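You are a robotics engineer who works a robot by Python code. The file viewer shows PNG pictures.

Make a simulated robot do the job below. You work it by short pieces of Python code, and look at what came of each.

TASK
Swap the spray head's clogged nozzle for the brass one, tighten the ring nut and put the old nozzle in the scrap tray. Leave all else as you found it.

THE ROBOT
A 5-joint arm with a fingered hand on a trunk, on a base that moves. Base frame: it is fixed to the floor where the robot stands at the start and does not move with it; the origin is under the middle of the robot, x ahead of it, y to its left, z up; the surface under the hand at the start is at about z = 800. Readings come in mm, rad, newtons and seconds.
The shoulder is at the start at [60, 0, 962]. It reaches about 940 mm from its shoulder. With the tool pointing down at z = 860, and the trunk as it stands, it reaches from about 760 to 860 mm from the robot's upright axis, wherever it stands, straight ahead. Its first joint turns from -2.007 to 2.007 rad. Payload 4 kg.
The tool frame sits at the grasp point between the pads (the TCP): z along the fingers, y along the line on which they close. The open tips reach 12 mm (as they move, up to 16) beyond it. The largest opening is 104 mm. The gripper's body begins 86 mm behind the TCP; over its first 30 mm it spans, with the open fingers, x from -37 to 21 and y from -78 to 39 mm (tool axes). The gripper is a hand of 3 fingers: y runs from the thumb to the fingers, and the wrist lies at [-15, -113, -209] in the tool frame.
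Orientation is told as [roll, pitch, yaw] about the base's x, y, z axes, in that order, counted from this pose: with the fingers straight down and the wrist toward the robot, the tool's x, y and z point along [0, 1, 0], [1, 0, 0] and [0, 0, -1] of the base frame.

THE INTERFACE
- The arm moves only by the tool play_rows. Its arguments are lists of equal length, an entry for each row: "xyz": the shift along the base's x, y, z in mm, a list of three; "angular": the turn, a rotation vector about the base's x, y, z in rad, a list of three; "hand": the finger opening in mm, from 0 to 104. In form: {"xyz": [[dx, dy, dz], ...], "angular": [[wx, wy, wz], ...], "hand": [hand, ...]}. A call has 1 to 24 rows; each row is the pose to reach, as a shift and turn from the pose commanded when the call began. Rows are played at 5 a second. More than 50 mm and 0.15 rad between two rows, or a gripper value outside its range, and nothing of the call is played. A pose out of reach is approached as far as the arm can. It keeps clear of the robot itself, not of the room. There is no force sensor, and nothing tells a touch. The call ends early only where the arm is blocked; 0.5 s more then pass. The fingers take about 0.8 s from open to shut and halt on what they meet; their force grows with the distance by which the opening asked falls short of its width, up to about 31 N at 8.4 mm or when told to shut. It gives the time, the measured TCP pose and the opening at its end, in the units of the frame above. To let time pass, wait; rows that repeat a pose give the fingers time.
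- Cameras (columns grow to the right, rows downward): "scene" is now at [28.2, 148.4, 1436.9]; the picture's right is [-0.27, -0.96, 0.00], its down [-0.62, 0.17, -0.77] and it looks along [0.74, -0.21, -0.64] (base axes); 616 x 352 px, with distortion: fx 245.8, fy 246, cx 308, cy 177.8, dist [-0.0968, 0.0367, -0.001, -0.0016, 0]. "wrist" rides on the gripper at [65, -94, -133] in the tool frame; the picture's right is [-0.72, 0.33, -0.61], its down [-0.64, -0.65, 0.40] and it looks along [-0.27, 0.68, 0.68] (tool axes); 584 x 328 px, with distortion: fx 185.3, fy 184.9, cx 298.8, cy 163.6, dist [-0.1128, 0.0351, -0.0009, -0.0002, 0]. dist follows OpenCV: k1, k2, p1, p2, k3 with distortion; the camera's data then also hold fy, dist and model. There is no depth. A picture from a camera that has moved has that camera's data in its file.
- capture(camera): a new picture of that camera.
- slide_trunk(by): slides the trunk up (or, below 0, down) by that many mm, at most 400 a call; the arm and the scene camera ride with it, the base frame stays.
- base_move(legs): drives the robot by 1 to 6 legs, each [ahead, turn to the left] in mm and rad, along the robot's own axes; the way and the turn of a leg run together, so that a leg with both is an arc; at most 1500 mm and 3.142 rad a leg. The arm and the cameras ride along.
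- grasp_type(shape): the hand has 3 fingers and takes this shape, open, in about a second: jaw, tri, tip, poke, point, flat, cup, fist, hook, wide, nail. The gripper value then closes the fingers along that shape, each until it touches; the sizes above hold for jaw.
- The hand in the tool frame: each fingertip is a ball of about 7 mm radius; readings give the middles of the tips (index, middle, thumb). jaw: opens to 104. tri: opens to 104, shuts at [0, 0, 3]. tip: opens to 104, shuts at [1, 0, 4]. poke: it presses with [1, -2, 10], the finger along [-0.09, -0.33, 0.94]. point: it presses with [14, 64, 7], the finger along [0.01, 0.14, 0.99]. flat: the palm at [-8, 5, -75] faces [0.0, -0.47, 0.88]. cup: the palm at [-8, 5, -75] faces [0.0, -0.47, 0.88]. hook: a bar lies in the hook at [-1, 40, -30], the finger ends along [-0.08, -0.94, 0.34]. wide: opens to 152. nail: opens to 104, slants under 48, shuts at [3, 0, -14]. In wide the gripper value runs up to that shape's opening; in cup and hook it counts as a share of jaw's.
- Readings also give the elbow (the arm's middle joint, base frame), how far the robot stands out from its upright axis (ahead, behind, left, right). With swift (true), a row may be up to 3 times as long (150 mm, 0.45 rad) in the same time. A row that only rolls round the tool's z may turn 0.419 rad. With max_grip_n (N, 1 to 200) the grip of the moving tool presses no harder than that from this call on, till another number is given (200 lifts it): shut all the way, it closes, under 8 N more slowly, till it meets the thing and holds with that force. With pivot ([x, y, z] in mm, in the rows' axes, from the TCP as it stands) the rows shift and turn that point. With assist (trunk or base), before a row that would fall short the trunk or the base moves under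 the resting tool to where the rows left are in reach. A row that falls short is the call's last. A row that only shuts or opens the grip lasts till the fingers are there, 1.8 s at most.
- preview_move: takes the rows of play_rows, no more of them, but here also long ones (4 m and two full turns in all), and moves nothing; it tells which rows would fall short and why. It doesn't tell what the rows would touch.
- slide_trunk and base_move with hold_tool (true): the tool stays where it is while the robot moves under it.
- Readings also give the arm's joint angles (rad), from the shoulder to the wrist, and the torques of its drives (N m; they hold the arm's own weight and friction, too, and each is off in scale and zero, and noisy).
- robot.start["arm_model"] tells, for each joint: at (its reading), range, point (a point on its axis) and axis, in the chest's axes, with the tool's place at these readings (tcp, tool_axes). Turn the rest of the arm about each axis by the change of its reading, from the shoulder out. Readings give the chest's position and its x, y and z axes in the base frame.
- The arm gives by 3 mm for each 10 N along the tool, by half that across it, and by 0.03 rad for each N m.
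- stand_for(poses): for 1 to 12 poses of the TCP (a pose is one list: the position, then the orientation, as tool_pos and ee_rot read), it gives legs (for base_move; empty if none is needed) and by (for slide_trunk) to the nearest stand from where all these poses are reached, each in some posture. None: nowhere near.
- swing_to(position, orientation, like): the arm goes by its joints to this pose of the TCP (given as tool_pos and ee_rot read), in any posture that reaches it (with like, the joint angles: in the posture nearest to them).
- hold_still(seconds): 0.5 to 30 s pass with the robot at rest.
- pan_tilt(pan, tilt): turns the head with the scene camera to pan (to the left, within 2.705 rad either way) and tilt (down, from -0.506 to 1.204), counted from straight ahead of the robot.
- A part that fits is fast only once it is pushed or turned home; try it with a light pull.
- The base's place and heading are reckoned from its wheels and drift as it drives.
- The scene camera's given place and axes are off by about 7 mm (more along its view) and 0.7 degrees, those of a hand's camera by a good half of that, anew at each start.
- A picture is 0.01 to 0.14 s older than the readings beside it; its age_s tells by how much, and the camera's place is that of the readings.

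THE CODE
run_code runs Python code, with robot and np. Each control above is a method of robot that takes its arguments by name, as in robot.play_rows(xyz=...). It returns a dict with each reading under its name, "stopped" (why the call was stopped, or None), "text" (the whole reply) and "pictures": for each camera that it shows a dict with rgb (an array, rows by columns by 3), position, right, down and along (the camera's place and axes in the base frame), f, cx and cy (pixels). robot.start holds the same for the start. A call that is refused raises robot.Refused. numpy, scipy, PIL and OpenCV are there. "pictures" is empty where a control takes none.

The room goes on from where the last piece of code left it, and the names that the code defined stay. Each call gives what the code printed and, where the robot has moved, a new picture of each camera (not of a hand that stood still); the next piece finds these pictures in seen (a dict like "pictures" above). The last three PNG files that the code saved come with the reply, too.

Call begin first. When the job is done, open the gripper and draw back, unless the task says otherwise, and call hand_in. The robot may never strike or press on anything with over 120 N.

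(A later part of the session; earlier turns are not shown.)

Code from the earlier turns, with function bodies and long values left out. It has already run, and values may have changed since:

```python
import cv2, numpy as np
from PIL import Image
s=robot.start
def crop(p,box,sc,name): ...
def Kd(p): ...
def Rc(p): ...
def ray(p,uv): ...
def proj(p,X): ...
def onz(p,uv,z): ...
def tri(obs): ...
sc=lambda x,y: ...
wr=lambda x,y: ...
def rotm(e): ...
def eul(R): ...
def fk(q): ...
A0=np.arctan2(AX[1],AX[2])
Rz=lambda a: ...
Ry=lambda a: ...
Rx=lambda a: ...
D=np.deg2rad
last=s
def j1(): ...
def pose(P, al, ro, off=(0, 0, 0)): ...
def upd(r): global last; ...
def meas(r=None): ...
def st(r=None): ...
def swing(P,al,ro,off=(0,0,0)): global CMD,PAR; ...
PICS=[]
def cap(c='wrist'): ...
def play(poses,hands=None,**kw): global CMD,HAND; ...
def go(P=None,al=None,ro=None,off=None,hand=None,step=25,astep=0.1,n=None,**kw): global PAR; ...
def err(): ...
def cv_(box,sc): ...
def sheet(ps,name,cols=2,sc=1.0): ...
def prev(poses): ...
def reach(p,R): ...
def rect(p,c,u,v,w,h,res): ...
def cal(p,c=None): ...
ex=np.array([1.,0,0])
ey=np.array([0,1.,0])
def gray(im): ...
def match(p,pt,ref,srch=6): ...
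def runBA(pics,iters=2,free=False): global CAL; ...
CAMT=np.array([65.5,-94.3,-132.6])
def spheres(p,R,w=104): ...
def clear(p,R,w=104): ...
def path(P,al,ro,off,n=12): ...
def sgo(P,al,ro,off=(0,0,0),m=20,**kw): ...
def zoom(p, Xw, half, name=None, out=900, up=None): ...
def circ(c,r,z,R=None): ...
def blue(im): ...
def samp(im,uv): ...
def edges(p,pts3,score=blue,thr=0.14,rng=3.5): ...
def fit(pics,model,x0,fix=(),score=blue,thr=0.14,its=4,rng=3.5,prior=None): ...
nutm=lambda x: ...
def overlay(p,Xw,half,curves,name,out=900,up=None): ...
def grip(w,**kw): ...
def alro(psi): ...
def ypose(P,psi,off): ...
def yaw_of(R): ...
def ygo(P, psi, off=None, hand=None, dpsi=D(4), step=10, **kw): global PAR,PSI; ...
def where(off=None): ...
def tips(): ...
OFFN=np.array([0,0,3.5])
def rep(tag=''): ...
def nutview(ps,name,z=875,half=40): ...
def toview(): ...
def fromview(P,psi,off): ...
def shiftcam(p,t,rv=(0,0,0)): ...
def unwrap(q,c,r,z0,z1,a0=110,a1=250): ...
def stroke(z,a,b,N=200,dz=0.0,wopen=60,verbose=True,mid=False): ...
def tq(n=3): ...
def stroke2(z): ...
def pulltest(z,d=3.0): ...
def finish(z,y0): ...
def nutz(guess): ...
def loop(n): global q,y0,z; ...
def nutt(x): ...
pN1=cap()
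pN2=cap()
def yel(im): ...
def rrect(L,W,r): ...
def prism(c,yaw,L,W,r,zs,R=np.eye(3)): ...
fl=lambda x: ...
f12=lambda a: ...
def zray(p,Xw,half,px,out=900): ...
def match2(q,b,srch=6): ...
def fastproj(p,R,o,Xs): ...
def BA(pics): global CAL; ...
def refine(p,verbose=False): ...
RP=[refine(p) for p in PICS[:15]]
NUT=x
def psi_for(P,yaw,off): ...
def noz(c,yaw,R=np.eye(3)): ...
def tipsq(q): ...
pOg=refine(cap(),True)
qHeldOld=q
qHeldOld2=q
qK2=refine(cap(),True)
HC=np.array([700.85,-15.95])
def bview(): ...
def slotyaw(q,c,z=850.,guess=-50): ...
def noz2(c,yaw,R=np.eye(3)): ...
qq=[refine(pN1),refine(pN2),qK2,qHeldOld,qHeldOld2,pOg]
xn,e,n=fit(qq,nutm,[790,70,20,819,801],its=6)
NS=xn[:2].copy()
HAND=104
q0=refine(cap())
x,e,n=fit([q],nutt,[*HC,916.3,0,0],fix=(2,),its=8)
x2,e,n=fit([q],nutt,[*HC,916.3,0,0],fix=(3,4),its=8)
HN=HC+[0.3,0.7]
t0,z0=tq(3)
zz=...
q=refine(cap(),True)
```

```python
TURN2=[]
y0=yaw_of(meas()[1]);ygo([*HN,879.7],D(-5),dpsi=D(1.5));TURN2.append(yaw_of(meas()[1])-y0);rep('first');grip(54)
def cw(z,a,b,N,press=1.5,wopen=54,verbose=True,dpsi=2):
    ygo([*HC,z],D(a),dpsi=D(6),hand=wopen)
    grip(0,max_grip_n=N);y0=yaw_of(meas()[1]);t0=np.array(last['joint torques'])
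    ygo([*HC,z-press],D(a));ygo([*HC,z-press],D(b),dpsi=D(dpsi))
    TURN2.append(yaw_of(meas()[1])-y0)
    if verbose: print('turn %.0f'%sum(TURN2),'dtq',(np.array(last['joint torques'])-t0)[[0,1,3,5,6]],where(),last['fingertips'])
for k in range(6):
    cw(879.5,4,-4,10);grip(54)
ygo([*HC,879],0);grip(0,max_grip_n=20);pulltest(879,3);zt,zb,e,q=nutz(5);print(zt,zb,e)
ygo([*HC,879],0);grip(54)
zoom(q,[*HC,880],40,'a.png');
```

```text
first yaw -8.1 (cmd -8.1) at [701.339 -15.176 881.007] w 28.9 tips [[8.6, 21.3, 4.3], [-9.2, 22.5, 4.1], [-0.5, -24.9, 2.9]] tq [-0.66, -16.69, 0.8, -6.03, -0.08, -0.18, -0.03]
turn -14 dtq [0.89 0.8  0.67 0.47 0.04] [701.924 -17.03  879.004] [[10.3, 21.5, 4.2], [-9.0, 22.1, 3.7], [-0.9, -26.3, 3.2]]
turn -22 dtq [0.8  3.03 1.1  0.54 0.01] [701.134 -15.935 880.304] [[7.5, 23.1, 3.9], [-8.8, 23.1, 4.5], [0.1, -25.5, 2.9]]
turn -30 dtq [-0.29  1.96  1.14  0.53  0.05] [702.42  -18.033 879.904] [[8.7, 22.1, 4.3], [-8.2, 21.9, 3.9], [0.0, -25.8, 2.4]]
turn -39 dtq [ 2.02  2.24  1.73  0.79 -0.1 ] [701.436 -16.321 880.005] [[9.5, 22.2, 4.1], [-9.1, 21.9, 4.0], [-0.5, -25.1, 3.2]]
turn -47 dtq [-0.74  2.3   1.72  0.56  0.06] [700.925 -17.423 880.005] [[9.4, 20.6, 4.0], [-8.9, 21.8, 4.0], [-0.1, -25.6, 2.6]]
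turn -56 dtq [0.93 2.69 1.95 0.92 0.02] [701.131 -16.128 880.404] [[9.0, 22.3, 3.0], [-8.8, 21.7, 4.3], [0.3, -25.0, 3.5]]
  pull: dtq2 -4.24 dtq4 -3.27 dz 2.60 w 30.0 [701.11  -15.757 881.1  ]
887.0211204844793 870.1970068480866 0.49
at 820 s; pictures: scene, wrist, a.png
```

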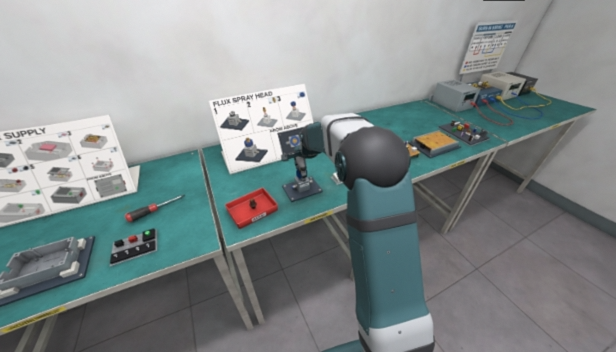

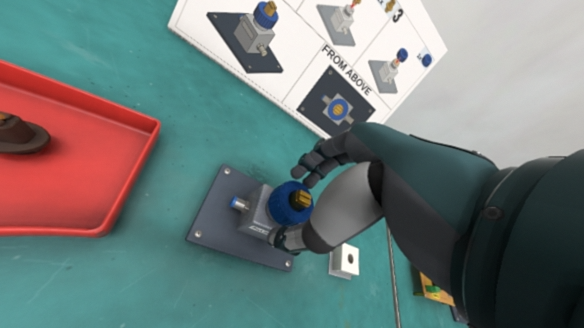

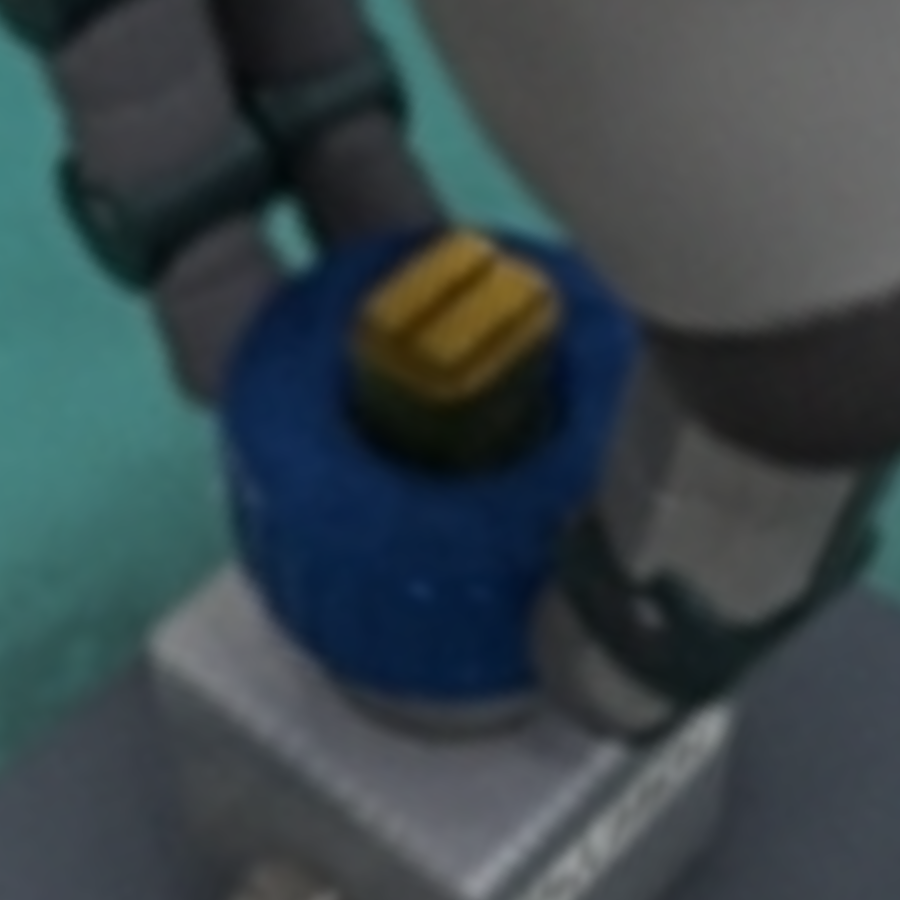

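```python
def zc(): return 879.6+1.5*sum(TURN2)/360
for k in range(3): cw(zc(),10,-10,20,press=0.7,wopen=58,dpsi=3);grip(58)
for k in range(8): cw(zc(),20,-20,200,press=0.4,wopen=60,dpsi=3);grip(60)
def nutpose():
    z=zc();qs=[]
    for a in(-20,0,20):
        ygo([*HC,z],D(a),dpsi=D(6));robot.hold_still(seconds=0.5);qs.append(refine(cap()))
    x,e,n=fit(qs,nutt,[*HC,z-1,0,0],fix=(0,1),its=8);print('nut',x,e);return qs
qs=nutpose()
sheet([zoom(r_,np.array([*HC,878]),36,None,500) for r_ in qs],'a.png',3)
```

```text
turn -77 dtq [0.54 1.31 1.74 0.41 0.04] [701.107 -16.963 879.129] [[9.3, 21.7, 3.8], [-8.8, 20.4, 2.9], [1.3, -25.1, 3.5]]
turn -99 dtq [1.2  0.81 1.46 0.2  0.02] [700.91  -16.042 880.232] [[9.1, 20.4, 4.6], [-6.9, 21.3, 3.0], [1.3, -24.1, 3.5]]
turn -120 dtq [1.21 0.39 0.22 0.09 0.02] [701.614 -17.171 880.328] [[10.1, 20.4, 4.0], [-8.9, 22.1, 3.4], [0.7, -25.0, 3.5]]
turn -162 dtq [1.97 1.04 1.62 0.22 0.1 ] [700.695 -17.743 880.13 ] [[11.3, 22.0, 3.9], [-8.6, 21.0, 2.7], [-0.7, -23.8, 3.4]]
turn -205 dtq [ 4.77  1.55  0.63  0.37 -0.06] [701.197 -17.429 880.433] [[8.7, 21.2, 3.6], [-8.0, 22.2, 3.6], [-1.8, -25.0, 3.9]]
turn -248 dtq [ 1.17 -0.01  0.24 -0.31  0.19] [700.683 -18.03  879.432] [[9.2, 22.4, 4.3], [-9.3, 21.2, 3.2], [1.0, -24.1, 2.6]]
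turn -291 dtq [ 3.16  0.94  1.84  0.49 -0.04] [700.8   -16.238 879.332] [[7.9, 21.6, 5.1], [-11.4, 21.1, 2.0], [1.9, -24.0, 2.7]]
turn -333 dtq [ 1.87  1.2  -0.15  0.16 -0.04] [699.791 -17.645 878.529] [[9.8, 21.9, 3.6], [-8.7, 21.4, 3.4], [0.2, -24.4, 2.6]]
turn -376 dtq [3.38 0.7  0.24 0.07 0.03] [700.8   -17.749 878.529] [[8.6, 22.5, 3.5], [-9.9, 21.7, 3.2], [0.9, -23.8, 2.8]]
turn -419 dtq [ 4.89  0.82  0.82  0.46 -0.1 ] [702.101 -15.345 879.43 ] [[8.3, 21.7, 4.3], [-10.0, 20.9, 2.6], [1.3, -25.2, 2.2]]
turn -462 dtq [1.59 0.5  1.42 0.44 0.04] [700.795 -18.524 878.134] [[9.4, 22.4, 3.2], [-7.7, 21.3, 3.6], [0.5, -25.4, 2.9]]
nut [700.85  -15.95  877.023  -0.007  -0.01 ] 0.45
at 911 s; pictures: scene, wrist, a.png
```

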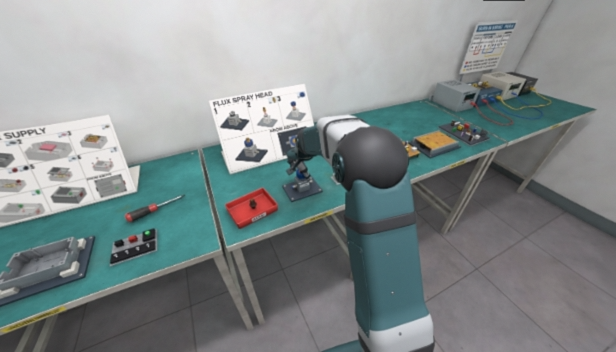

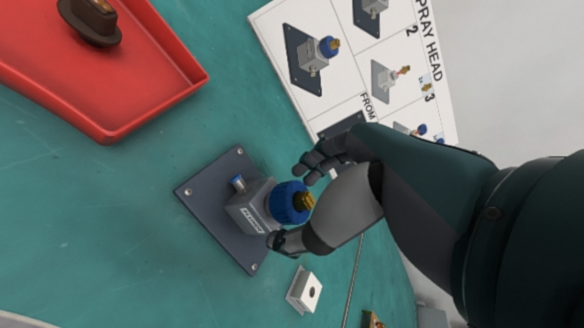

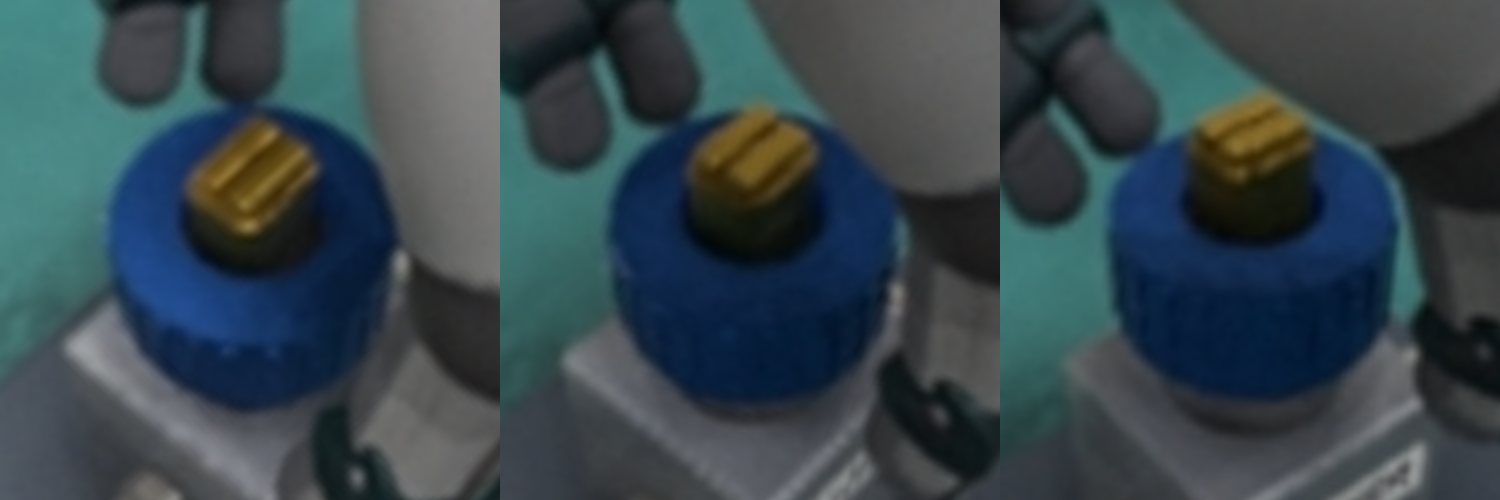

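```python
p=cap();st();rep();print(err(),'turn',sum(TURN2),'hand',HAND,last['shape'],PAR)
```

```text
t 910.4 stop None pos [700.9, -16.6, 881.5] rot [-0.282, -0.004, 0.331] w 60.4 q [0.023, 0.506, 0.0, 1.613, 0.0, 0.325, -0.447] chestz 961.4
 yaw 19.0 (cmd 18.8) at [701.229 -17.517 878.138] w 60.4 tips [[8.1, 36.2, 4.3], [-8.4, 37.4, 3.8], [0.2, -38.0, 2.9]] tq [-0.46, -17.63, 0.74, -7.54, -0.07, -0.5, -0.04]
(array([ 0.359, -1.559,  0.458]), array([-0.003, -0.005,  0.003])) turn -461.7466870959303 hand 60.0 tri (array([700.85 , -15.95 , 877.676]), np.float64(0.6949894271923399), np.float64(-0.44253596781280946), array([0. , 0. , 3.5]))
at 911 s; pictures: none, as the robot has not moved
```

```python
for k in range(11): cw(zc(),20,-20,200,press=0.4,wopen=60,dpsi=3);grip(60)
qs=nutpose()
sheet([zoom(r_,np.array([*HC,878]),36,None,500) for r_ in qs],'a.png',3)
```

```text
turn -504 dtq [ 1.49 -0.35  0.   -0.39  0.13] [700.688 -17.443 876.929] [[8.3, 22.0, 3.4], [-9.2, 21.4, 3.3], [1.5, -24.6, 3.3]]
turn -547 dtq [-1.36 -0.02  0.47  0.16  0.13] [699.588 -17.944 876.529] [[7.7, 21.9, 5.2], [-9.4, 21.0, 3.1], [0.7, -24.7, 2.6]]
turn -589 dtq [ 2.31  0.12 -0.54 -0.37  0.11] [699.882 -17.748 877.027] [[9.0, 22.0, 4.0], [-10.1, 21.2, 3.4], [1.4, -24.1, 3.1]]
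turn -632 dtq [ 3.57 -0.03  1.36  0.35  0.04] [700.972 -17.544 877.427] [[8.7, 20.3, 4.2], [-10.2, 21.9, 2.8], [2.1, -24.5, 3.7]]
turn -675 dtq [ 2.51  0.76  0.09 -0.05  0.01] [701.493 -17.442 876.53 ] [[10.9, 21.1, 4.4], [-7.8, 20.6, 3.3], [0.4, -24.4, 3.2]]
turn -718 dtq [ 3.86  0.27 -0.82  0.03 -0.05] [699.277 -16.735 877.13 ] [[9.0, 22.1, 4.4], [-9.0, 21.7, 3.2], [0.3, -24.2, 3.1]]
turn -760 dtq [2.28 0.5  1.9  0.46 0.07] [701.299 -16.745 877.53 ] [[7.8, 20.9, 3.5], [-10.4, 20.8, 3.1], [2.7, -25.6, 2.7]]
turn -803 dtq [2.32 1.75 1.27 0.41 0.01] [699.891 -17.448 877.328] [[8.8, 21.8, 4.0], [-9.3, 20.0, 3.0], [-2.0, -24.4, 2.1]]
turn -845 dtq [ 3.05 -0.45 -0.27 -0.56  0.08] [700.697 -17.344 876.23 ] [[10.0, 20.5, 4.3], [-10.0, 21.2, 1.6], [1.3, -23.5, 3.5]]
turn -888 dtq [2.97 0.53 0.11 0.03 0.06] [700.601 -17.649 875.729] [[8.0, 20.7, 4.1], [-8.7, 21.9, 3.1], [1.1, -24.6, 3.4]]
turn -931 dtq [2.9  1.48 0.02 0.03 0.01] [702.086 -17.539 876.13 ] [[9.7, 21.6, 4.1], [-8.4, 20.8, 4.6], [-0.4, -25.3, 2.6]]
nut [700.85  -15.95  875.24   -0.008  -0.016] 0.55
at 1007 s; pictures: scene, wrist, a.png
```

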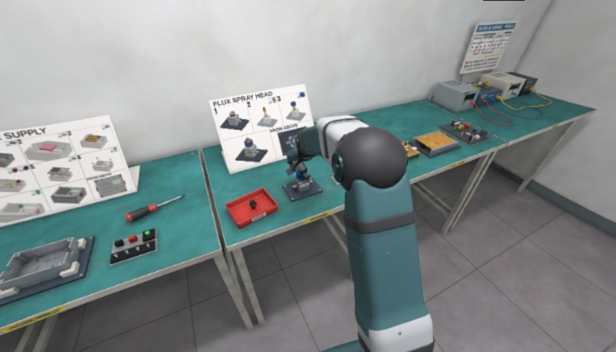

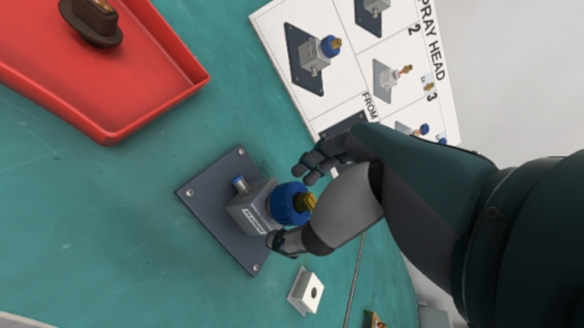

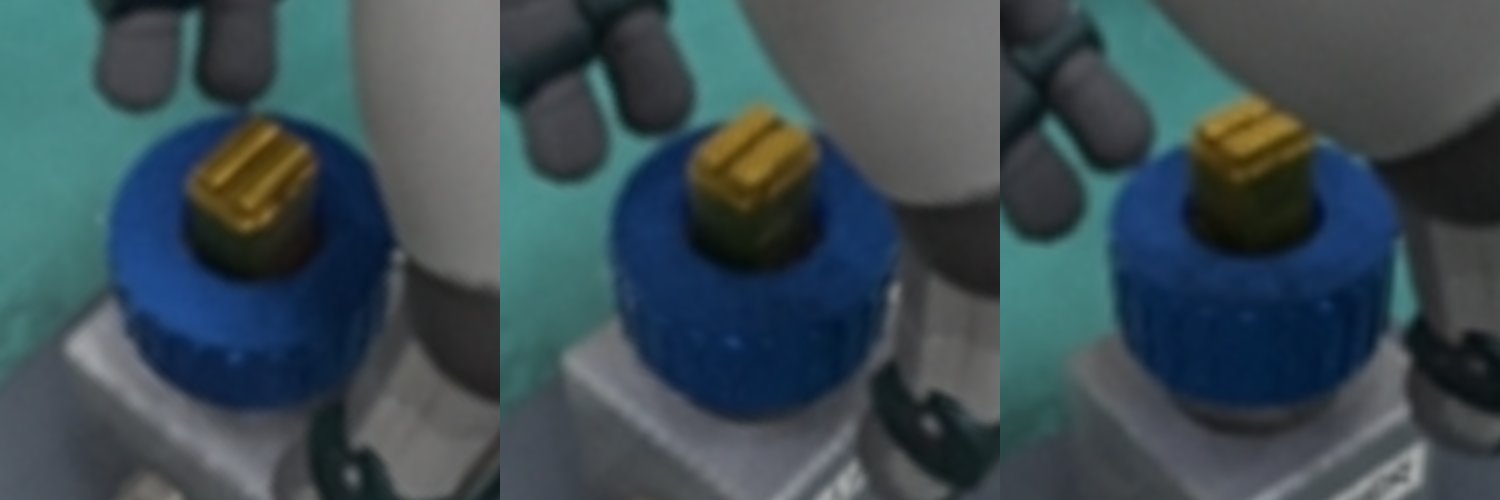

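```python
def cw2(a=10,b=-10):
    z=max(zc(),875.0)
    ygo([*HC,z],D(a),dpsi=D(6),hand=58);tfree=np.array(last['joint torques'])
    grip(0,max_grip_n=200);y0=yaw_of(meas()[1]);f0_=np.array(last['fingertips'])
    ygo([*HC,z-0.3],D(b),dpsi=D(2));t1,z1=tq(2)
    TURN2.append(yaw_of(meas()[1])-y0);d=t1-tfree;f=np.array(last['fingertips'])
    tau=d[6]+0.052*d[0];give=f[:2,0].mean()-f[2,0]
    print('turn %.0f tau %.2f give %.1f yawerr %.1f'%(sum(TURN2),tau,give,yaw_of(meas()[1])-yaw_of(CMD[1])),d[[0,1,3,5,6]],f.tolist())
    grip(58);return tau,give
for k in range(10):
    tau,give=cw2()
    if tau>0.4: break
qs=nutpose()
sheet([zoom(r_,np.array([*HC,878]),36,None,500) for r_ in qs],'a.png',3)
```

```text
turn -952 tau 0.17 give -1.5 yawerr 0.2 [ 2.255 -0.75  -0.91  -0.305  0.055] [[9.1, 22.5, 5.7], [-8.7, 21.0, 4.4], [1.7, -24.0, 3.6]]
turn -973 tau 0.06 give -1.2 yawerr 0.3 [ 3.105  0.61   0.165  0.09  -0.105] [[10.0, 21.6, 3.6], [-8.6, 20.9, 3.2], [1.9, -25.1, 2.5]]
turn -994 tau 0.10 give -2.2 yawerr 0.1 [ 3.535  1.755  0.59   0.26  -0.08 ] [[8.3, 20.3, 3.9], [-9.1, 20.7, 3.2], [1.8, -24.3, 2.6]]
turn -1016 tau 0.13 give -1.9 yawerr 0.1 [ 1.995  0.53  -0.345 -0.045  0.025] [[9.3, 20.8, 4.9], [-8.9, 21.4, 3.3], [2.1, -24.1, 3.1]]
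turn -1037 tau 0.09 give 1.1 yawerr 0.2 [ 1.065 -0.38   0.585  0.45   0.03 ] [[9.4, 22.3, 4.5], [-9.2, 21.9, 3.3], [-1.0, -23.4, 2.7]]
turn -1058 tau 0.08 give 0.1 yawerr 0.3 [ 4.71   1.055  0.155  0.025 -0.165] [[10.3, 20.7, 3.9], [-8.9, 21.2, 2.9], [0.6, -23.8, 2.8]]
turn -1079 tau 0.13 give 0.4 yawerr 0.2 [ 0.24  -2.    -1.505 -0.72   0.115] [[9.1, 21.2, 4.8], [-8.4, 21.0, 3.2], [-0.1, -23.8, 2.6]]
turn -1100 tau 0.11 give -2.6 yawerr 0.3 [1.47  0.955 0.77  0.48  0.03 ] [[9.8, 22.1, 4.0], [-10.0, 21.1, 2.8], [2.5, -24.1, 2.7]]
turn -1121 tau 0.25 give 0.5 yawerr 0.3 [ 2.915 -0.72   0.59   0.1    0.095] [[8.8, 21.3, 4.1], [-8.9, 21.9, 3.1], [-0.5, -23.7, 3.1]]
turn -1142 tau 0.37 give 1.0 yawerr 0.7 [-0.765  2.155  1.68   0.52   0.41 ] [[8.7, 19.7, 3.2], [-10.5, 21.5, 4.6], [-1.9, -24.4, 3.6]]
nut [700.85  -15.95  874.43   -0.05   -0.039] 0.53
at 1088 s; pictures: scene, wrist, a.png
```

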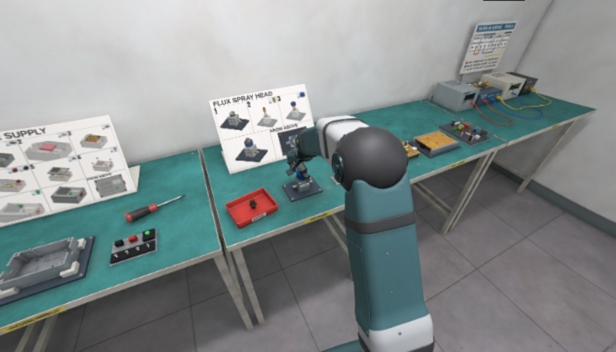

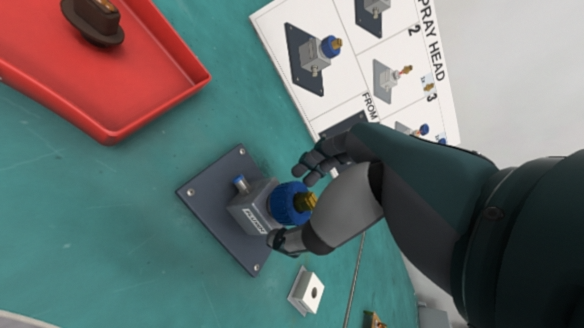

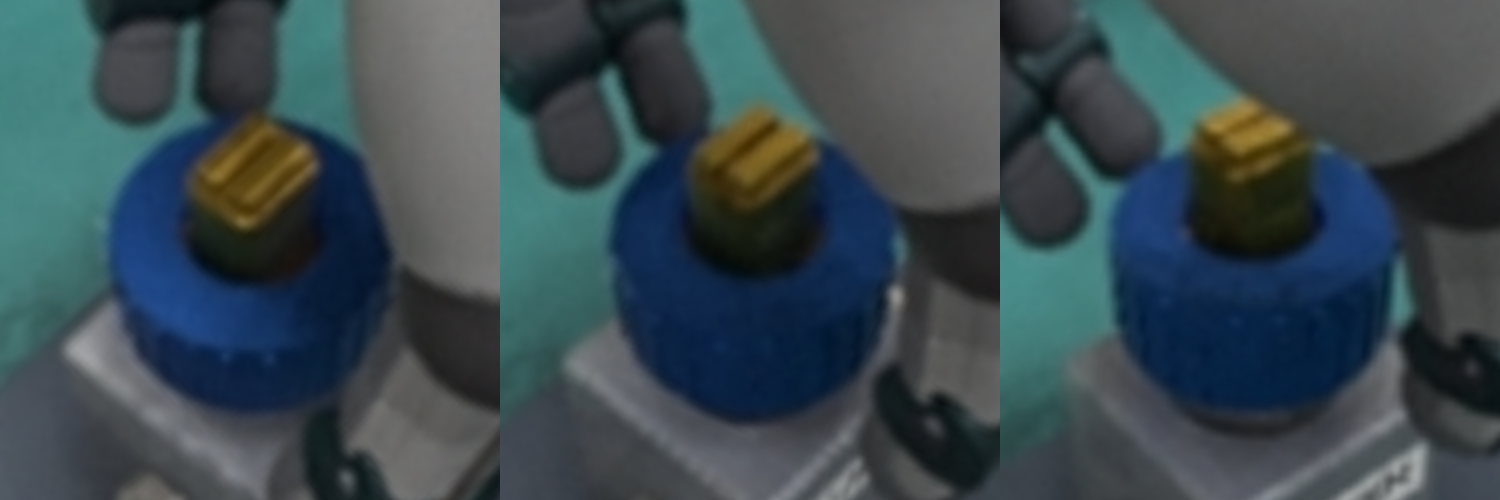

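```python
for k in range(2):
    tau,give=cw2()
ygo([*HC,875],0,hand=58);ygo([*HC,950],0,step=15)
qT1=refine(toview(),True)
qV0=refine(PICS[14])
print(fit([qV0],nutm,NUT,fix=(0,2)),fit([qT1],nutm,NUT,fix=(0,2)))
sheet([zoom(q,[*HC,872],36,out=600) for q in (qV0,qT1)],'a.png',2)
```

```text
turn -1162 tau 0.57 give 1.6 yawerr 0.8 [-0.4   -0.79  -0.595 -0.46   0.595] [[9.3, 18.7, 4.1], [-9.8, 23.0, 4.0], [-1.8, -23.7, 3.2]]
turn -1183 tau 0.60 give 0.5 yawerr 0.9 [ 1.715 -1.16  -1.08  -0.245  0.515] [[9.3, 20.6, 3.4], [-10.0, 23.2, 3.7], [-0.8, -24.2, 3.2]]
clear {'table': (147, 2), 'head': (47, 2), 'brass': (145, 2), 'placard': (199, 0), 'tray': (157, 2)}
clear {'table': (100, 11), 'head': (28, 7), 'brass': (153, 11), 'placard': (168, 0), 'tray': (94, 5)}
refine 14 [] [ 0.269  0.065 -0.034 -0.001 -0.001  0.   ] rms 0.07
(array([700.816, -15.772,  19.996, 883.591, 865.232]), np.float64(0.47), [76]) (array([700.816, -15.626,  19.996, 883.678, 865.299]), np.float64(0.29), [74])
at 1116 s; pictures: scene, wrist, a.png
```

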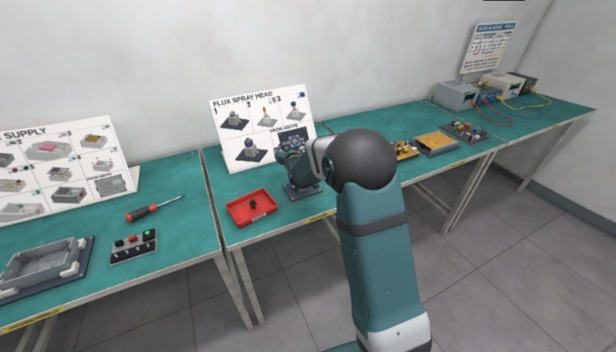

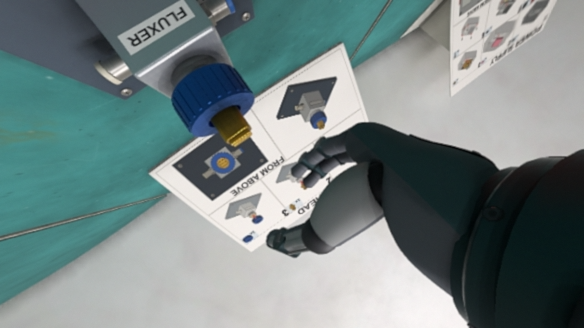

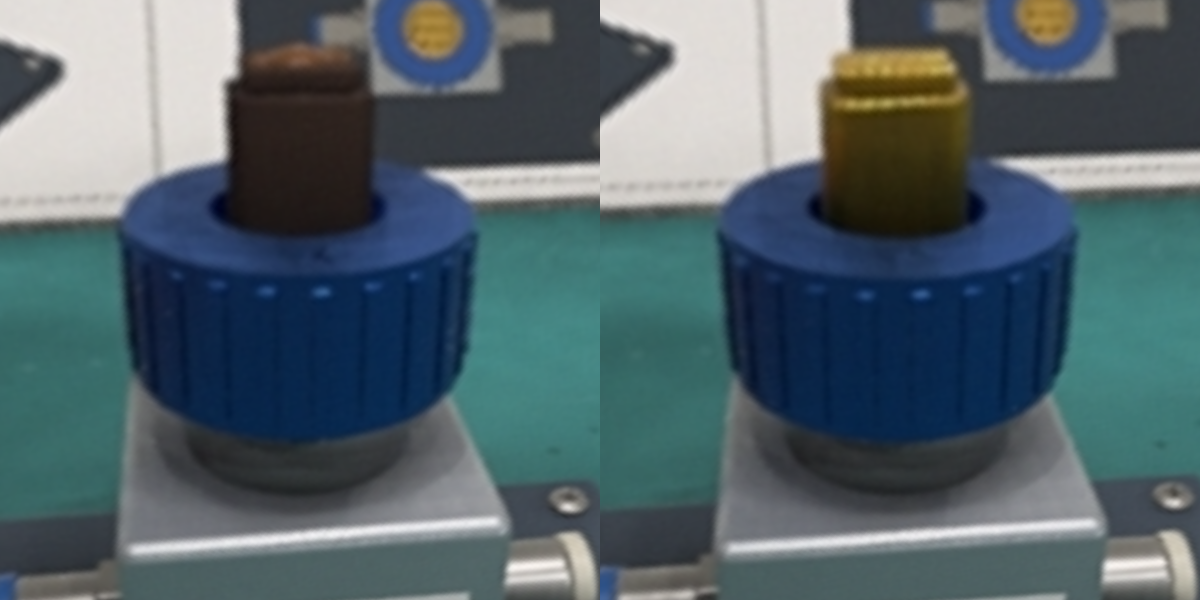

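```python
fromview([*HC,950],D(10),OFFN)
ygo([*HC,875],D(10),step=8)
cw2(10,-10)
ygo([*HC,875],0,hand=58);ygo([*HC,950],0,step=15)
qT2=refine(toview(),True)
print(fit([qT2],nutm,NUT,fix=(0,2)))
sheet([np.clip(unwrap(q,[HC[0],fit([q],nutm,NUT,fix=(0,2))[0][1]],20.1,862,888).astype(float)*2.0,0,255).astype(np.uint8) for q in (qV0,qT1,qT2)],'a.png',1,1.3)
zoom(qT2,[*HC,865],48,'b.png');
```

```text
clear {'table': (107, 11), 'head': (35, 7), 'brass': (156, 11), 'placard': (172, 0), 'tray': (101, 5)}
clear {'table': (141, 0), 'head': (41, 0), 'brass': (149, 1), 'placard': (216, 0), 'tray': (149, 0)}
turn -1203 tau 0.55 give 2.2 yawerr 0.9 [-0.255 -0.065 -0.35  -0.335  0.56 ] [[9.2, 20.6, 3.1], [-8.8, 22.9, 4.4], [-2.0, -24.2, 3.3]]
clear {'table': (147, 2), 'head': (47, 2), 'brass': (145, 2), 'placard': (199, 0), 'tray': (157, 2)}
clear {'table': (100, 11), 'head': (28, 7), 'brass': (153, 11), 'placard': (168, 0), 'tray': (94, 5)}
refine 14 [] [ 0.022  0.421  0.364  0.    -0.001  0.001] rms 0.07
(array([700.816, -16.167,  19.996, 883.379, 865.089]), np.float64(0.34), [74])
at 1142 s; pictures: scene, wrist, a.png, b.png
```

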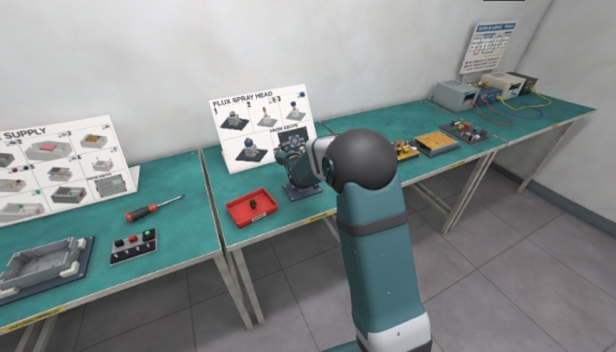

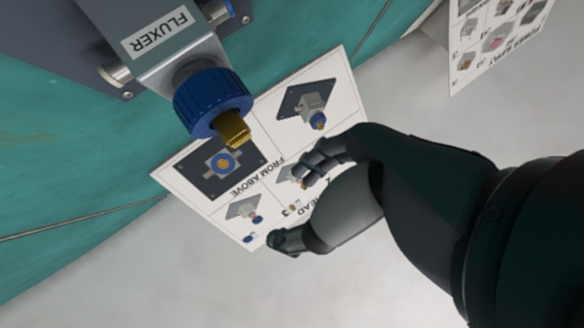

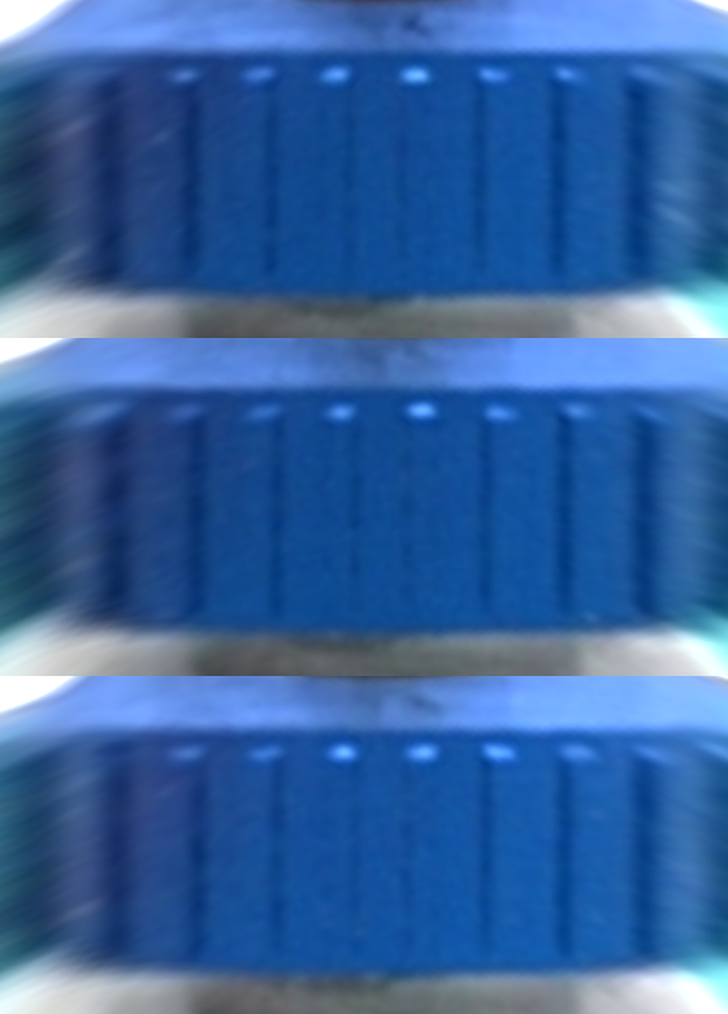

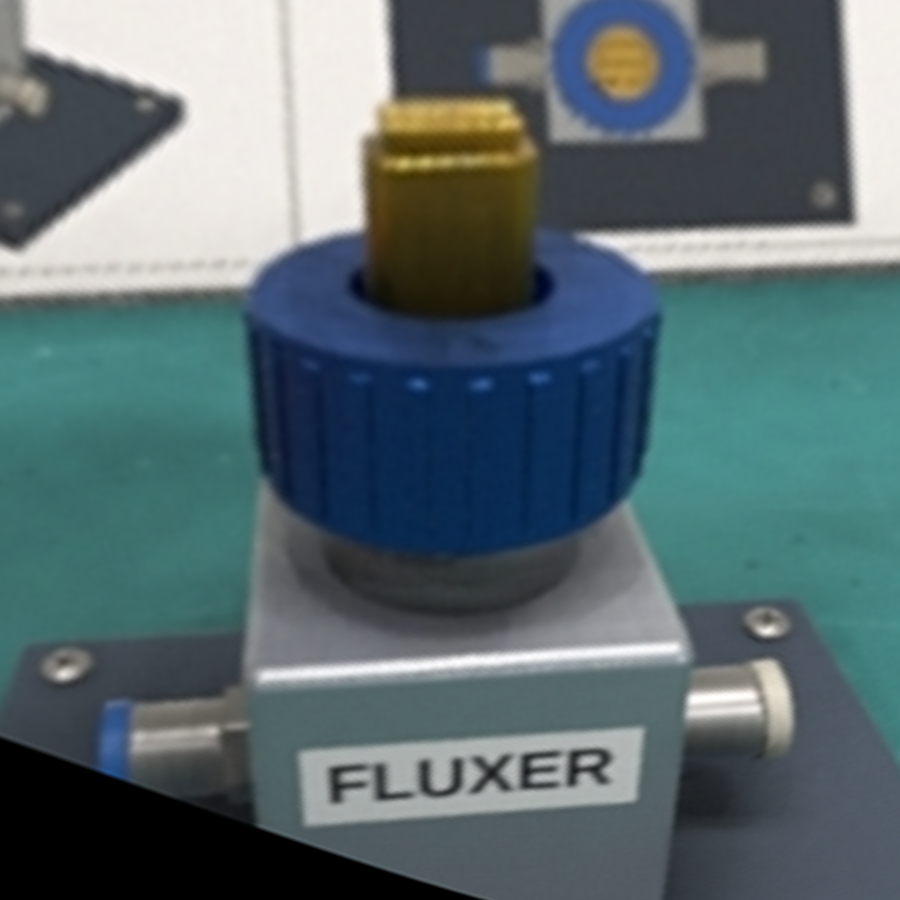

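```python
sgo([595,-25,1010],D(80),D(-105),CAMT,m=15)
sgo([600,-20,1000],A0,0,(0,0,0),m=15)
upd(robot.grasp_type(shape='jaw'));HAND=104;grip(104)
robot.hold_still(seconds=0.5);qF=refine(cap())
sgo([550,5.8,1068],A0,0,(0,0,0),m=15);robot.hold_still(seconds=2)
pS=cap('scene');st()
a=Image.fromarray(s['pictures']['scene']['rgb']).crop((100,80,400,270));b=Image.fromarray(pS['rgb']).crop((100,80,400,270))
sheet([np.array(a),np.array(b)],'a.png',1,3)
sheet([rect(q,np.array([700,40,810.]),-ey,ex,520,280,0.6)[0] for q in (RP[0],qF)],'b.png',1)
```

```text
clear {'table': (107, 11), 'head': (35, 7), 'brass': (156, 11), 'placard': (172, 0), 'tray': (101, 5)}
clear {'table': (187, 1), 'head': (94, 0), 'brass': (186, 1), 'placard': (225, 0), 'tray': (184, 0)}
clear {'table': (193, 1), 'head': (95, 1), 'brass': (185, 1), 'placard': (314, 0), 'tray': (188, 0)}
t 1152.6 stop None pos [550.5, 5.9, 1067.4] rot [0.002, -0.001, -0.022] w 98.7 q [0.021, -0.049, 0.0, 1.794, 0.0, 0.749, 0.002] chestz 960.6
at 1155 s; pictures: scene, wrist, a.png, b.png
```

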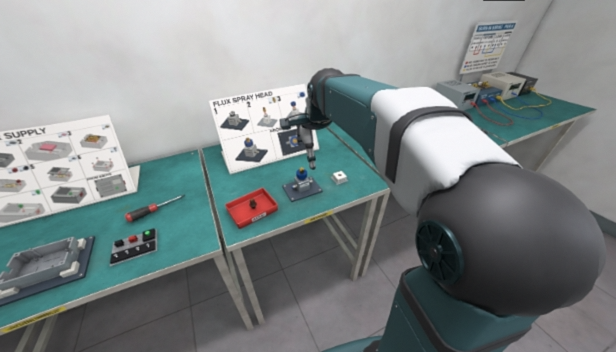

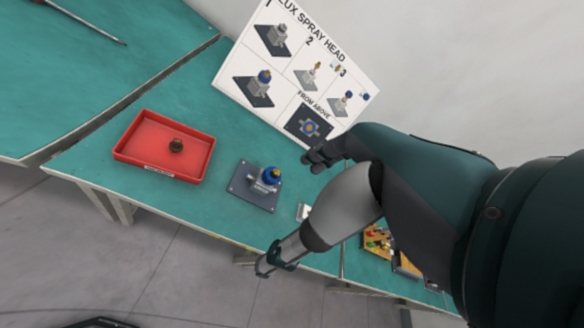

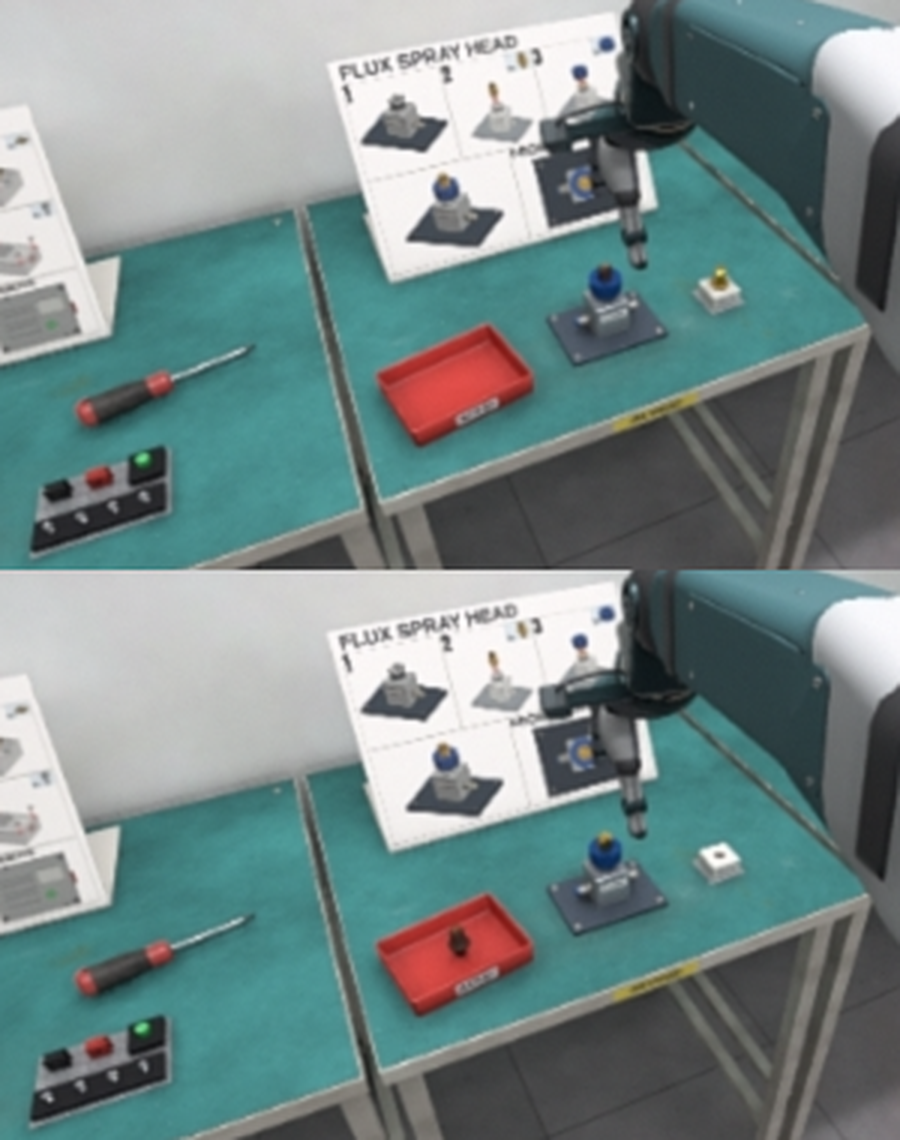

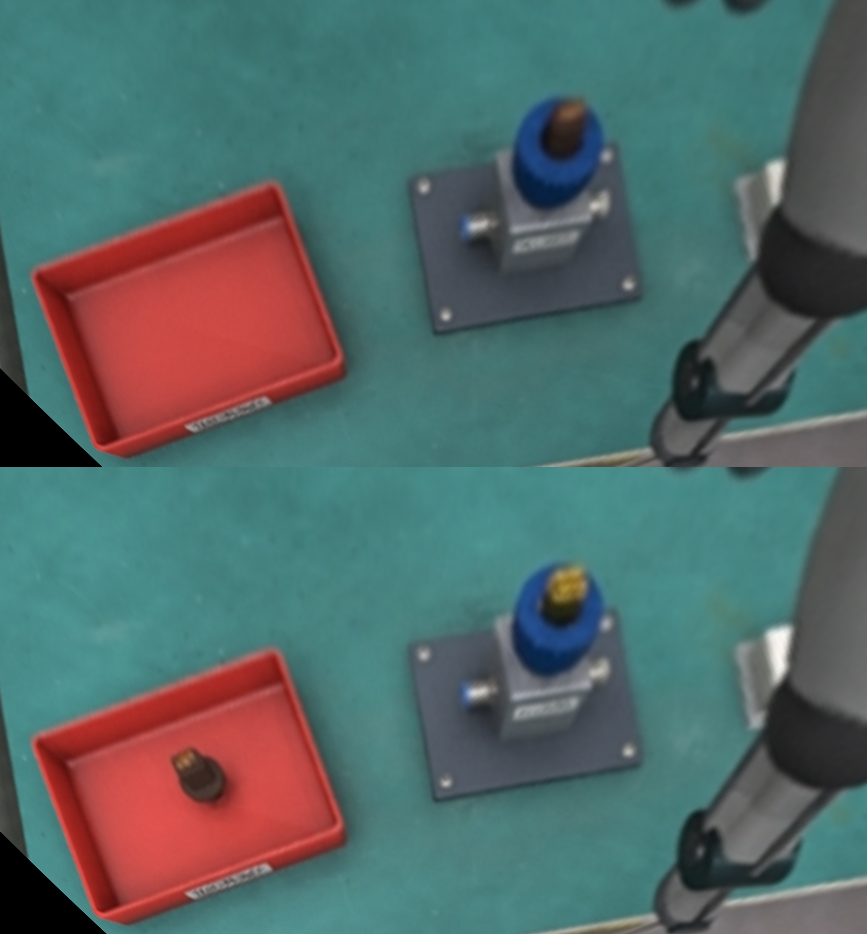

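Request:
hand_in()

```text
Handed in.
```

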